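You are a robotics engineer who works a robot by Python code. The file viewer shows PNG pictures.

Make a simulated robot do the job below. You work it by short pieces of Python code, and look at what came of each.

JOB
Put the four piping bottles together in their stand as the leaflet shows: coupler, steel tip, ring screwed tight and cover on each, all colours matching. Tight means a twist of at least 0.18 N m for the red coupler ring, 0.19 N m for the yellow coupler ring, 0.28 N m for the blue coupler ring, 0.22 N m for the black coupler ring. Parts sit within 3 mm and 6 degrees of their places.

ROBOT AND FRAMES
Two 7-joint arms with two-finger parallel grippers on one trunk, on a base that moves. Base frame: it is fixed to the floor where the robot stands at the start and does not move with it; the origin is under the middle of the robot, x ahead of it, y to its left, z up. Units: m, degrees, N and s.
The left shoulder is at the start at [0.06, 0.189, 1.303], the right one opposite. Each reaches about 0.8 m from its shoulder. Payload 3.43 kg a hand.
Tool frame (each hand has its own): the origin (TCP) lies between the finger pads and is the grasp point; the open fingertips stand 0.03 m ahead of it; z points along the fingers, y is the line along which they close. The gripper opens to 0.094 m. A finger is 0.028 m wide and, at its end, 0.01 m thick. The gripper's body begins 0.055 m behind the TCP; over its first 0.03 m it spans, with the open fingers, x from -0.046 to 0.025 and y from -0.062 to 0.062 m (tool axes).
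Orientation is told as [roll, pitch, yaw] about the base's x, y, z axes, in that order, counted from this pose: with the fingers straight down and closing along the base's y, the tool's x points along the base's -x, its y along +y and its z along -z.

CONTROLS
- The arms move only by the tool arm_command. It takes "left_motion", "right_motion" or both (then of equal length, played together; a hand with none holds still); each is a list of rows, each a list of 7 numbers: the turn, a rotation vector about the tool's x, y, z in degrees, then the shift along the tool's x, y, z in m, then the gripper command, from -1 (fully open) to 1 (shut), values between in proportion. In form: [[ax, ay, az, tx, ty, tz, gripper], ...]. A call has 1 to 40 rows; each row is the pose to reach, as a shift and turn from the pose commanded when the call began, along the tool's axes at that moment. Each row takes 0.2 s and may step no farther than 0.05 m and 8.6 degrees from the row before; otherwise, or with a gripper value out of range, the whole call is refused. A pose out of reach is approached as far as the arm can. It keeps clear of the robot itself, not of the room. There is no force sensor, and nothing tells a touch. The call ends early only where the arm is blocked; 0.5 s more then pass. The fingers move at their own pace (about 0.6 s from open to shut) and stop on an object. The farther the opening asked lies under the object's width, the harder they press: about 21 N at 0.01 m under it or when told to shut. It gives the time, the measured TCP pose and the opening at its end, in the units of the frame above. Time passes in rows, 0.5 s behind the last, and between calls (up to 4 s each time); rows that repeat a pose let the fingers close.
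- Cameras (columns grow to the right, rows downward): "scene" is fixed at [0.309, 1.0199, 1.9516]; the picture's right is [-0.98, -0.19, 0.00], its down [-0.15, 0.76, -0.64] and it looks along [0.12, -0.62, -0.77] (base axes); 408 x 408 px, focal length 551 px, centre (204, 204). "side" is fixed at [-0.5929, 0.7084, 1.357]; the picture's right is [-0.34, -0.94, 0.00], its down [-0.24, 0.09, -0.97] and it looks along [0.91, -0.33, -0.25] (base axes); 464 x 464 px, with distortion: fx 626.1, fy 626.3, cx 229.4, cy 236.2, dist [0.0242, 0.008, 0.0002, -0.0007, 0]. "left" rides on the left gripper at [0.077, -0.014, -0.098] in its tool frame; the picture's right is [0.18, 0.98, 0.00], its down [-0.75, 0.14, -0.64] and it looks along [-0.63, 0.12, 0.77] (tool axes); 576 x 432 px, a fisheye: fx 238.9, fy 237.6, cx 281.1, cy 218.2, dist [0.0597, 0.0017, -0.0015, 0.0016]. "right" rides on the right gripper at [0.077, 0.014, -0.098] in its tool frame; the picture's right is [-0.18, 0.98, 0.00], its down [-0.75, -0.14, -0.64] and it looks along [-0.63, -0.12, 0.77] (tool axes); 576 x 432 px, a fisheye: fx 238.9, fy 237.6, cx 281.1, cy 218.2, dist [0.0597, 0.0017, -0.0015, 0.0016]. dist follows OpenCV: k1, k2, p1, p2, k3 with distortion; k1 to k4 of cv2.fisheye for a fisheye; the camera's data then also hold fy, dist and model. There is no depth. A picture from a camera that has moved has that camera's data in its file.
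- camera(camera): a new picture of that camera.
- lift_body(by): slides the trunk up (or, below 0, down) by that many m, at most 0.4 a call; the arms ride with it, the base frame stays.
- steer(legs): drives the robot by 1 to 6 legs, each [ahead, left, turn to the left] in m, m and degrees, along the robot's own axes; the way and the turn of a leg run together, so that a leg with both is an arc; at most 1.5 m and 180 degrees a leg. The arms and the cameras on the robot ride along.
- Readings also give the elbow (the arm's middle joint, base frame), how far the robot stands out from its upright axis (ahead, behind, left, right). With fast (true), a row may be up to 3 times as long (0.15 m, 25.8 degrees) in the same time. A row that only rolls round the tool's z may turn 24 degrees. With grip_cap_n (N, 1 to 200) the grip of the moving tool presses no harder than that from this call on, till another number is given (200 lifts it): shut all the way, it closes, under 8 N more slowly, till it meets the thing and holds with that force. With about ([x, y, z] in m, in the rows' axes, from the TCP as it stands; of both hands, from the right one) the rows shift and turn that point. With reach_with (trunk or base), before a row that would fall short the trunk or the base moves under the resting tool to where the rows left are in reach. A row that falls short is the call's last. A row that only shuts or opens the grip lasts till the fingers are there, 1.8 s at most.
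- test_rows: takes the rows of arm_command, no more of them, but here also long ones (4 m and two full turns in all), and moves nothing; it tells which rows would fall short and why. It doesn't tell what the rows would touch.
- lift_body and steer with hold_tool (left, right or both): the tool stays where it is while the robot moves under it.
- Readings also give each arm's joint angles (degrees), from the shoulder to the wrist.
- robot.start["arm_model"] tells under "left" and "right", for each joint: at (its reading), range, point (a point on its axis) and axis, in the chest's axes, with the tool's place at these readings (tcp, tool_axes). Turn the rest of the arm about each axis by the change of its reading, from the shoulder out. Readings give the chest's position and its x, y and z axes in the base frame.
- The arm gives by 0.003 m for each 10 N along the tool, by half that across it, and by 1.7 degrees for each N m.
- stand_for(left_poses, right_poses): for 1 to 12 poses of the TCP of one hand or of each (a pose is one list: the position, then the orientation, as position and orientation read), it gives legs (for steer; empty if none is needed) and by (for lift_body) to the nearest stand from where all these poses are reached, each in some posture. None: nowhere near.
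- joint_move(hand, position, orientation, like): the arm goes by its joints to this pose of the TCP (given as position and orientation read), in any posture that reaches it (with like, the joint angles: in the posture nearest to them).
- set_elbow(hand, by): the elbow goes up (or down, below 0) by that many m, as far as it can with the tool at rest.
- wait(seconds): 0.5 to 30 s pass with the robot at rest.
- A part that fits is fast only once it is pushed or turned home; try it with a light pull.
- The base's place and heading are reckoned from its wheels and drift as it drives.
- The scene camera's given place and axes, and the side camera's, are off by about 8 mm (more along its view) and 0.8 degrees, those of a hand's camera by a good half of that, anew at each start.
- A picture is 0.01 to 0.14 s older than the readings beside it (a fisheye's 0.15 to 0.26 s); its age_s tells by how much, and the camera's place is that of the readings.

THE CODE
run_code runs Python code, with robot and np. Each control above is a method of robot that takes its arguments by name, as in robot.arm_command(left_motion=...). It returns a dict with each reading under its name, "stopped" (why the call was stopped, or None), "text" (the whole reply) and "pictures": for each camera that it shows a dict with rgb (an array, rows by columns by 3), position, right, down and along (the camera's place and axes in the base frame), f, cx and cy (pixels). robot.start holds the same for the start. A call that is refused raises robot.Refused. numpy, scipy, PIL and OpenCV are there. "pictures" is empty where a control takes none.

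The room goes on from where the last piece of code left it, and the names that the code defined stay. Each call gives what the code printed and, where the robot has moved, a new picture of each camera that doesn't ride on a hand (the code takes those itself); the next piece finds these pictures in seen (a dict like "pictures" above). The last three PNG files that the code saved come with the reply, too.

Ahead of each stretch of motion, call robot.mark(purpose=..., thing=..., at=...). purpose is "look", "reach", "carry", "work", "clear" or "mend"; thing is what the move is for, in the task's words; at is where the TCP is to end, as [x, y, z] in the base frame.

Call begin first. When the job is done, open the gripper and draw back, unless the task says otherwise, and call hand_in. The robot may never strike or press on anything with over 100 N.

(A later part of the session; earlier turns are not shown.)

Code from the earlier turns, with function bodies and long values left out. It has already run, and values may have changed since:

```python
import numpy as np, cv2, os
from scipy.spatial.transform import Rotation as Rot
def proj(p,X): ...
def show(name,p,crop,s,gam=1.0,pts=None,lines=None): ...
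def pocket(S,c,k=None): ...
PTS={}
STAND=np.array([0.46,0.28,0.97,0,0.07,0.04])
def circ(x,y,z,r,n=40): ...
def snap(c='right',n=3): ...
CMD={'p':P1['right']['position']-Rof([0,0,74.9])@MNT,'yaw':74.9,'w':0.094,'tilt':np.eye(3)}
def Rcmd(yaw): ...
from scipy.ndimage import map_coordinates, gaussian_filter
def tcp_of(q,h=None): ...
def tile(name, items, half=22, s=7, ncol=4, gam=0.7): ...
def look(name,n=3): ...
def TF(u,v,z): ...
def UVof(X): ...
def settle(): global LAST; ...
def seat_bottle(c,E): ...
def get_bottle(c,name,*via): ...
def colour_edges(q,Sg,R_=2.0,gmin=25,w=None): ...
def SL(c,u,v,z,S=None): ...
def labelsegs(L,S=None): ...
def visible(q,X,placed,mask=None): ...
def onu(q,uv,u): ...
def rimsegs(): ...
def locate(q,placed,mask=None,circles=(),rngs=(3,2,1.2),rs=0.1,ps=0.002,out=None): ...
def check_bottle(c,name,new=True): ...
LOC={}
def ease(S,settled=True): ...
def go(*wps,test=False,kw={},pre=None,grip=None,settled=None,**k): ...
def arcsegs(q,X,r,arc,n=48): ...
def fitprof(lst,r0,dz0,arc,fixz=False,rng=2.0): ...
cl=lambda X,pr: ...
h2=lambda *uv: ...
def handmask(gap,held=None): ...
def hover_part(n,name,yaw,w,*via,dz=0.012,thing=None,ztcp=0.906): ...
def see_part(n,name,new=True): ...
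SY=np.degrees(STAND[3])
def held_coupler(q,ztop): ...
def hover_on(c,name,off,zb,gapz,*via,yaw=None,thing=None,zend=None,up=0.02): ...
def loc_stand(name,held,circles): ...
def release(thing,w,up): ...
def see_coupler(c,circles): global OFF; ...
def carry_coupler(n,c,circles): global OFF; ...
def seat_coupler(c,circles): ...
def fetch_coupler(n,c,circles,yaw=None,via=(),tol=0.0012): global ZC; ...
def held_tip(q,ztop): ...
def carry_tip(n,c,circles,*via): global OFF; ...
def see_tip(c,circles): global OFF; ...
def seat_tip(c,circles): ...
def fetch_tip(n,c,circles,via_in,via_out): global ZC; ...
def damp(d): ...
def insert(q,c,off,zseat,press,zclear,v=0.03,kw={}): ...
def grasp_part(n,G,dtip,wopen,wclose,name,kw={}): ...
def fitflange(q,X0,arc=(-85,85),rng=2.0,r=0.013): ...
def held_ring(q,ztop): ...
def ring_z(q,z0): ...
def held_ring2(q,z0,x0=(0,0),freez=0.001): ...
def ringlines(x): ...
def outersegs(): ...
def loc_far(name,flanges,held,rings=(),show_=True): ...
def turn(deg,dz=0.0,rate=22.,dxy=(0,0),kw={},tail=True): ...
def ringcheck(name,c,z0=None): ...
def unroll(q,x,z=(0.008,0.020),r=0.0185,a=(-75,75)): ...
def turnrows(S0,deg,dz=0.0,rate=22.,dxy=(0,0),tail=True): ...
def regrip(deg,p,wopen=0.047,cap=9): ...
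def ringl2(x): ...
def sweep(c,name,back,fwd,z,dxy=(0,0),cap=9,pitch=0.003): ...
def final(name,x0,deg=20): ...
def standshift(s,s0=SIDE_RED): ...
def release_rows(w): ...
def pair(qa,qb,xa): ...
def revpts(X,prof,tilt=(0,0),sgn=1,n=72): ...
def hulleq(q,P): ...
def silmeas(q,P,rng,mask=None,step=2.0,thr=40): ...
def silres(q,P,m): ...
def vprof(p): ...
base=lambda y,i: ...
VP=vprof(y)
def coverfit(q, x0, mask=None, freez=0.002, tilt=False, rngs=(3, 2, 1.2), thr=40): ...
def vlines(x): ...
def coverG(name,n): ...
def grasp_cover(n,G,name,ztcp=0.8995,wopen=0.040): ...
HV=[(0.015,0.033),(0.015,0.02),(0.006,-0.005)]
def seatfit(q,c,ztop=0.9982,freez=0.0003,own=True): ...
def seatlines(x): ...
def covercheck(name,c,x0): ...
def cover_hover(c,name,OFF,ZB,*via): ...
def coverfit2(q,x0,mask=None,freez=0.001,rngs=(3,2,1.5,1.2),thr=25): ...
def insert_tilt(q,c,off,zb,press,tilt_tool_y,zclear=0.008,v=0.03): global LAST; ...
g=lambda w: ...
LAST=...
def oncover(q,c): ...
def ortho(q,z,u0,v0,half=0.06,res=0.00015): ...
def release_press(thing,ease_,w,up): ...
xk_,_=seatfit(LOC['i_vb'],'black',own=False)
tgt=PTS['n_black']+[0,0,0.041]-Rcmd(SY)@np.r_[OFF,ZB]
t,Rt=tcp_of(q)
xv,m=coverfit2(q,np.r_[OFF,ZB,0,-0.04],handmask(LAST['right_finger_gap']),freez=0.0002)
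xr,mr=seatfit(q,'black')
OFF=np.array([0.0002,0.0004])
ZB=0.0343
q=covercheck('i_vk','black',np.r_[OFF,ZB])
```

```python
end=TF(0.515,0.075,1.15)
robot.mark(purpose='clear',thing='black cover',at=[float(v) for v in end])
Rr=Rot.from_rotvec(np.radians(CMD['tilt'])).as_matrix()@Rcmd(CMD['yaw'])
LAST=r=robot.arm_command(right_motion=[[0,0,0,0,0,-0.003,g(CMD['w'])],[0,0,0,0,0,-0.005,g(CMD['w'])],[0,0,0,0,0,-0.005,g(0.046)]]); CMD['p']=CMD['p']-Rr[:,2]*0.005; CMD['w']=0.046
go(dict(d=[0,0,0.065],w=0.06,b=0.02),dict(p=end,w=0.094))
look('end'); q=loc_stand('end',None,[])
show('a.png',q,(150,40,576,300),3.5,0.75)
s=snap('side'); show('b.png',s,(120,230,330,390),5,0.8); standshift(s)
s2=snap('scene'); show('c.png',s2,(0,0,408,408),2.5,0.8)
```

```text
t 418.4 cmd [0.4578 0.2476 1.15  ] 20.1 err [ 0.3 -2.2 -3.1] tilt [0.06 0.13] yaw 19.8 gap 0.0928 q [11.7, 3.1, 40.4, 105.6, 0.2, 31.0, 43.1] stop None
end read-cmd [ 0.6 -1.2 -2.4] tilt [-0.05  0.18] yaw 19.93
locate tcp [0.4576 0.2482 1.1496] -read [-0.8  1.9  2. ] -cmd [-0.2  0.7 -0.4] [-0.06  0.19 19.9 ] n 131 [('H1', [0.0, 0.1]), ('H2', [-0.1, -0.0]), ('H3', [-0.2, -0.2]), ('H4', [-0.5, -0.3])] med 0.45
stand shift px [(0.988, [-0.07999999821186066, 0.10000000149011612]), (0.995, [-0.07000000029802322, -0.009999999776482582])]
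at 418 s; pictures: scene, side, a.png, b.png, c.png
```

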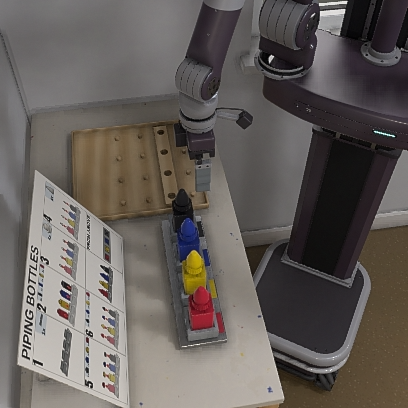

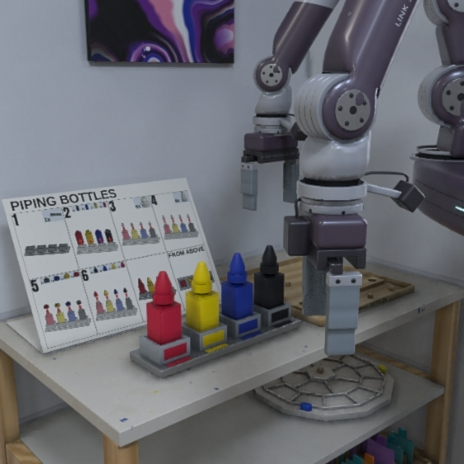

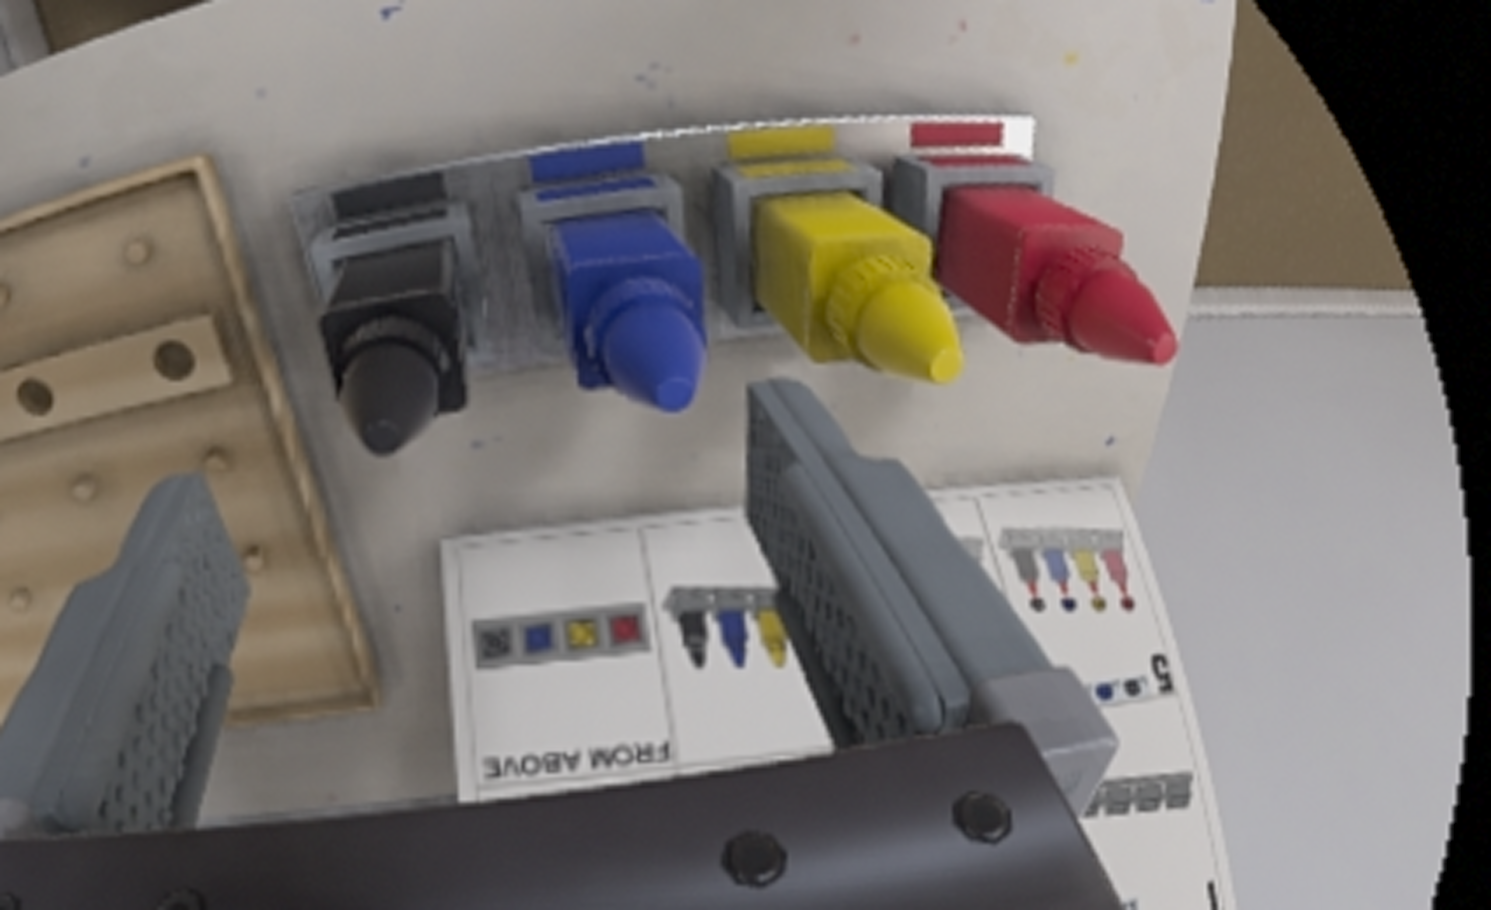

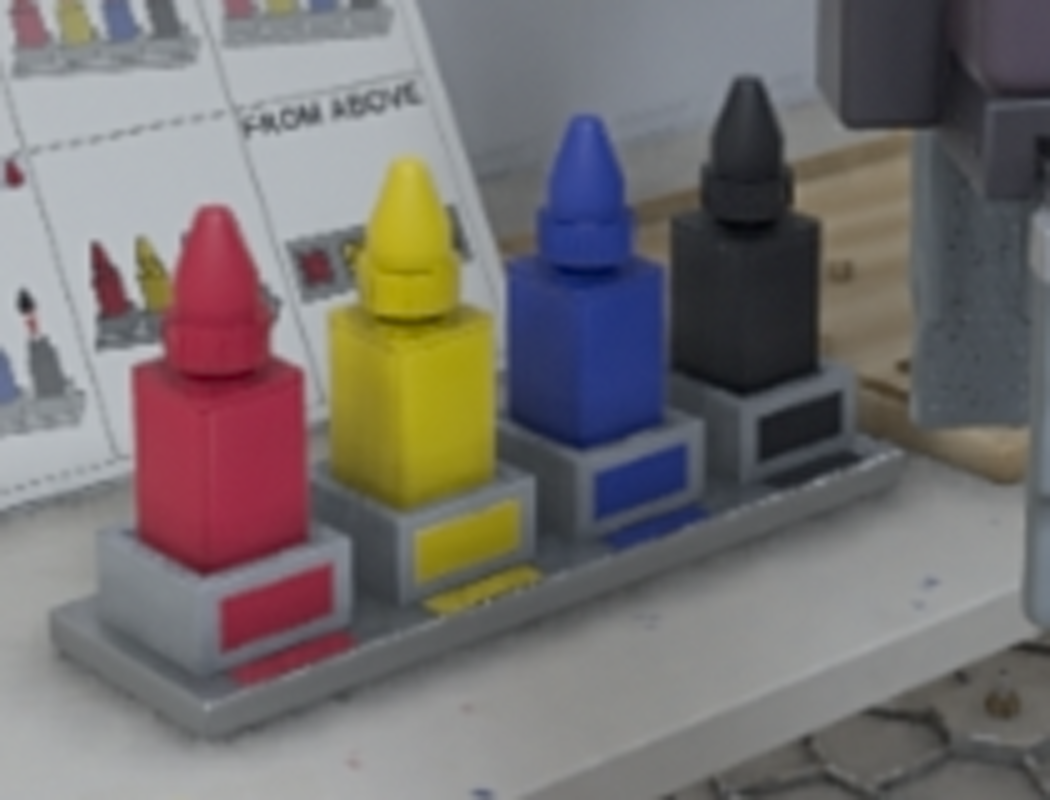

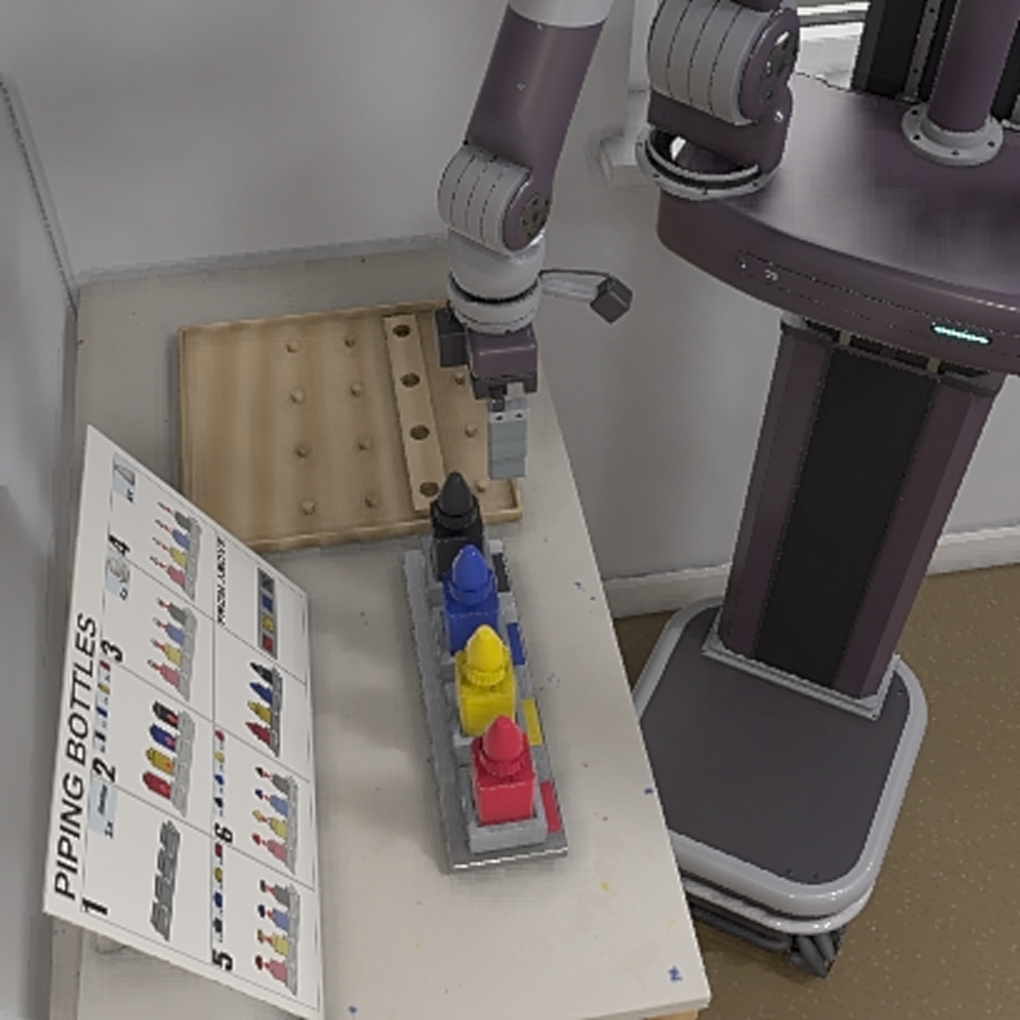

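```python
ims=[]
for c,n in zip(['red','yellow','blue','black'],['p_vr','i_vy','i_vb','i_vk']):
    qq=LOC[n]; u0,v0=UVof(pocket(STAND,c))
    # near top edge of the bottle (bright line), at the shoulder's height
    vs=np.linspace(-0.013,0.013,27); us=np.linspace(-0.027,-0.017,201); E=[]
    for v in vs:
        uv=proj(qq,np.array([TF(u0+u,v0+v,0.9697) for u in us]))-0.5
        pr=map_coordinates(qq['rgb'].astype(float).sum(2),[uv[:,1],uv[:,0]],order=3); k=np.argmin(pr[20:]-pr[:-20]); E.append(us[k+10])
    E=np.array(E); p=np.polyfit(vs,E,1); ok=np.abs(E-np.polyval(p,vs))<0.0005; p=np.polyfit(vs[ok],E[ok],1)
    print(c,'bottle turn',np.degrees(-np.arctan(p[0])).round(1),'edge u',(p[1]*1e3).round(1),ok.sum())
# cover tops: side camera rows against the steel tips' tops before
def toprow(s,x0,x1,y0,y1):
    im=s['rgb'].astype(float); pr=im[y0:y1,x0:x1].mean(1); d=np.linalg.norm(np.diff(pr,axis=0),axis=1); k=int(np.argmax(d)); w=d[max(k-1,0):k+2]; return y0+1+(w*np.arange(max(k-1,0),max(k-1,0)+len(w))).sum()/w.sum()
s=snap('side',6)
P=[]
for c,(x,y) in zip(['red','yellow','blue','black'],[(162,271),(201,261),(237,253),(269,245)]):
    r_=toprow(s,x-1,x+2,y-3,y+3); X=np.r_[PTS['n_'+c][:2],1.0287]; P.append((c,round(r_,2),proj(s,X)[0].round(2),round(r_-proj(s,X)[0][1],2)))
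print(*P,sep='\n')
q=LOC['end']
tile('a.png',[(q,np.r_[PTS['n_'+c][:2],1.0],[circ(*PTS['n_'+c][:2],0.9917+z,r) for r,z in VP]+[circ(*PTS['n_'+c][:2],0.9766,0.0184)],c,np.zeros((0,2))) for c in ['red','yellow','blue','black']],half=32,s=7,ncol=4)
```

```text
red bottle turn -1.1 edge u -21.4 27
yellow bottle turn -1.2 edge u -22.4 26
blue bottle turn -1.4 edge u -23.1 27
black bottle turn -1.2 edge u -23.1 27
('red', np.float64(271.07), array([163.71, 269.63]), np.float64(1.45))
('yellow', np.float64(261.82), array([203.03, 260.46]), np.float64(1.36))
('blue', np.float64(252.99), array([238.87, 252.03]), np.float64(0.96))
('black', np.float64(245.2), array([271.68, 244.35]), np.float64(0.86))
at 418 s; pictures: a.png
```

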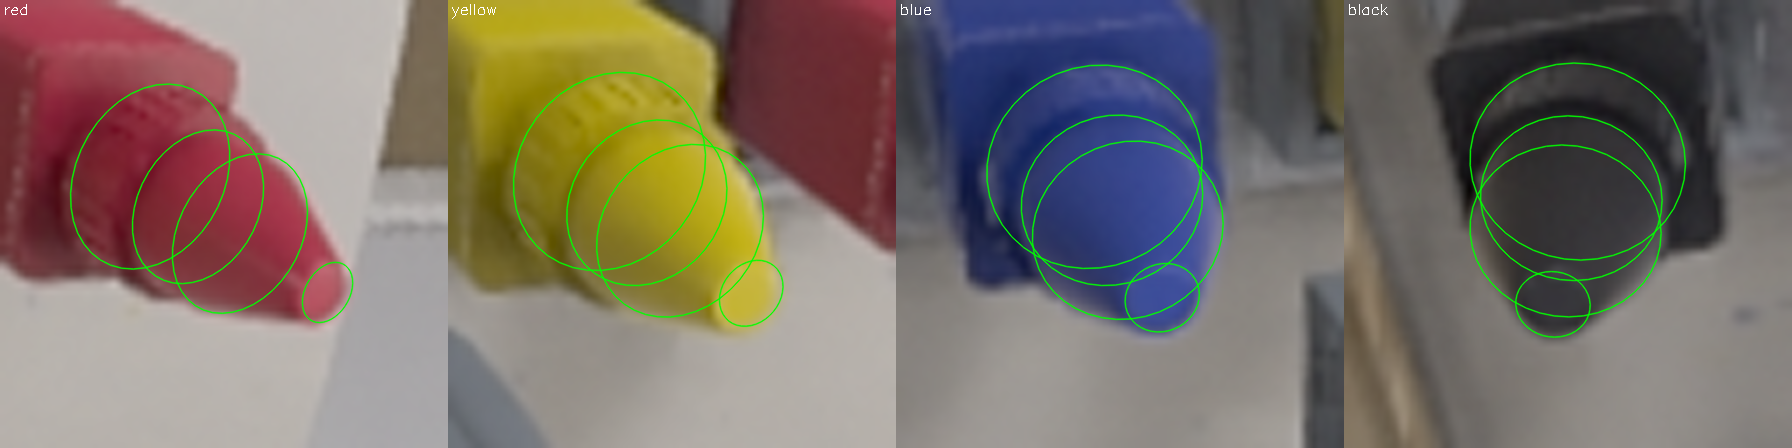

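Request:
hand_in()

```text
Handed in.
```

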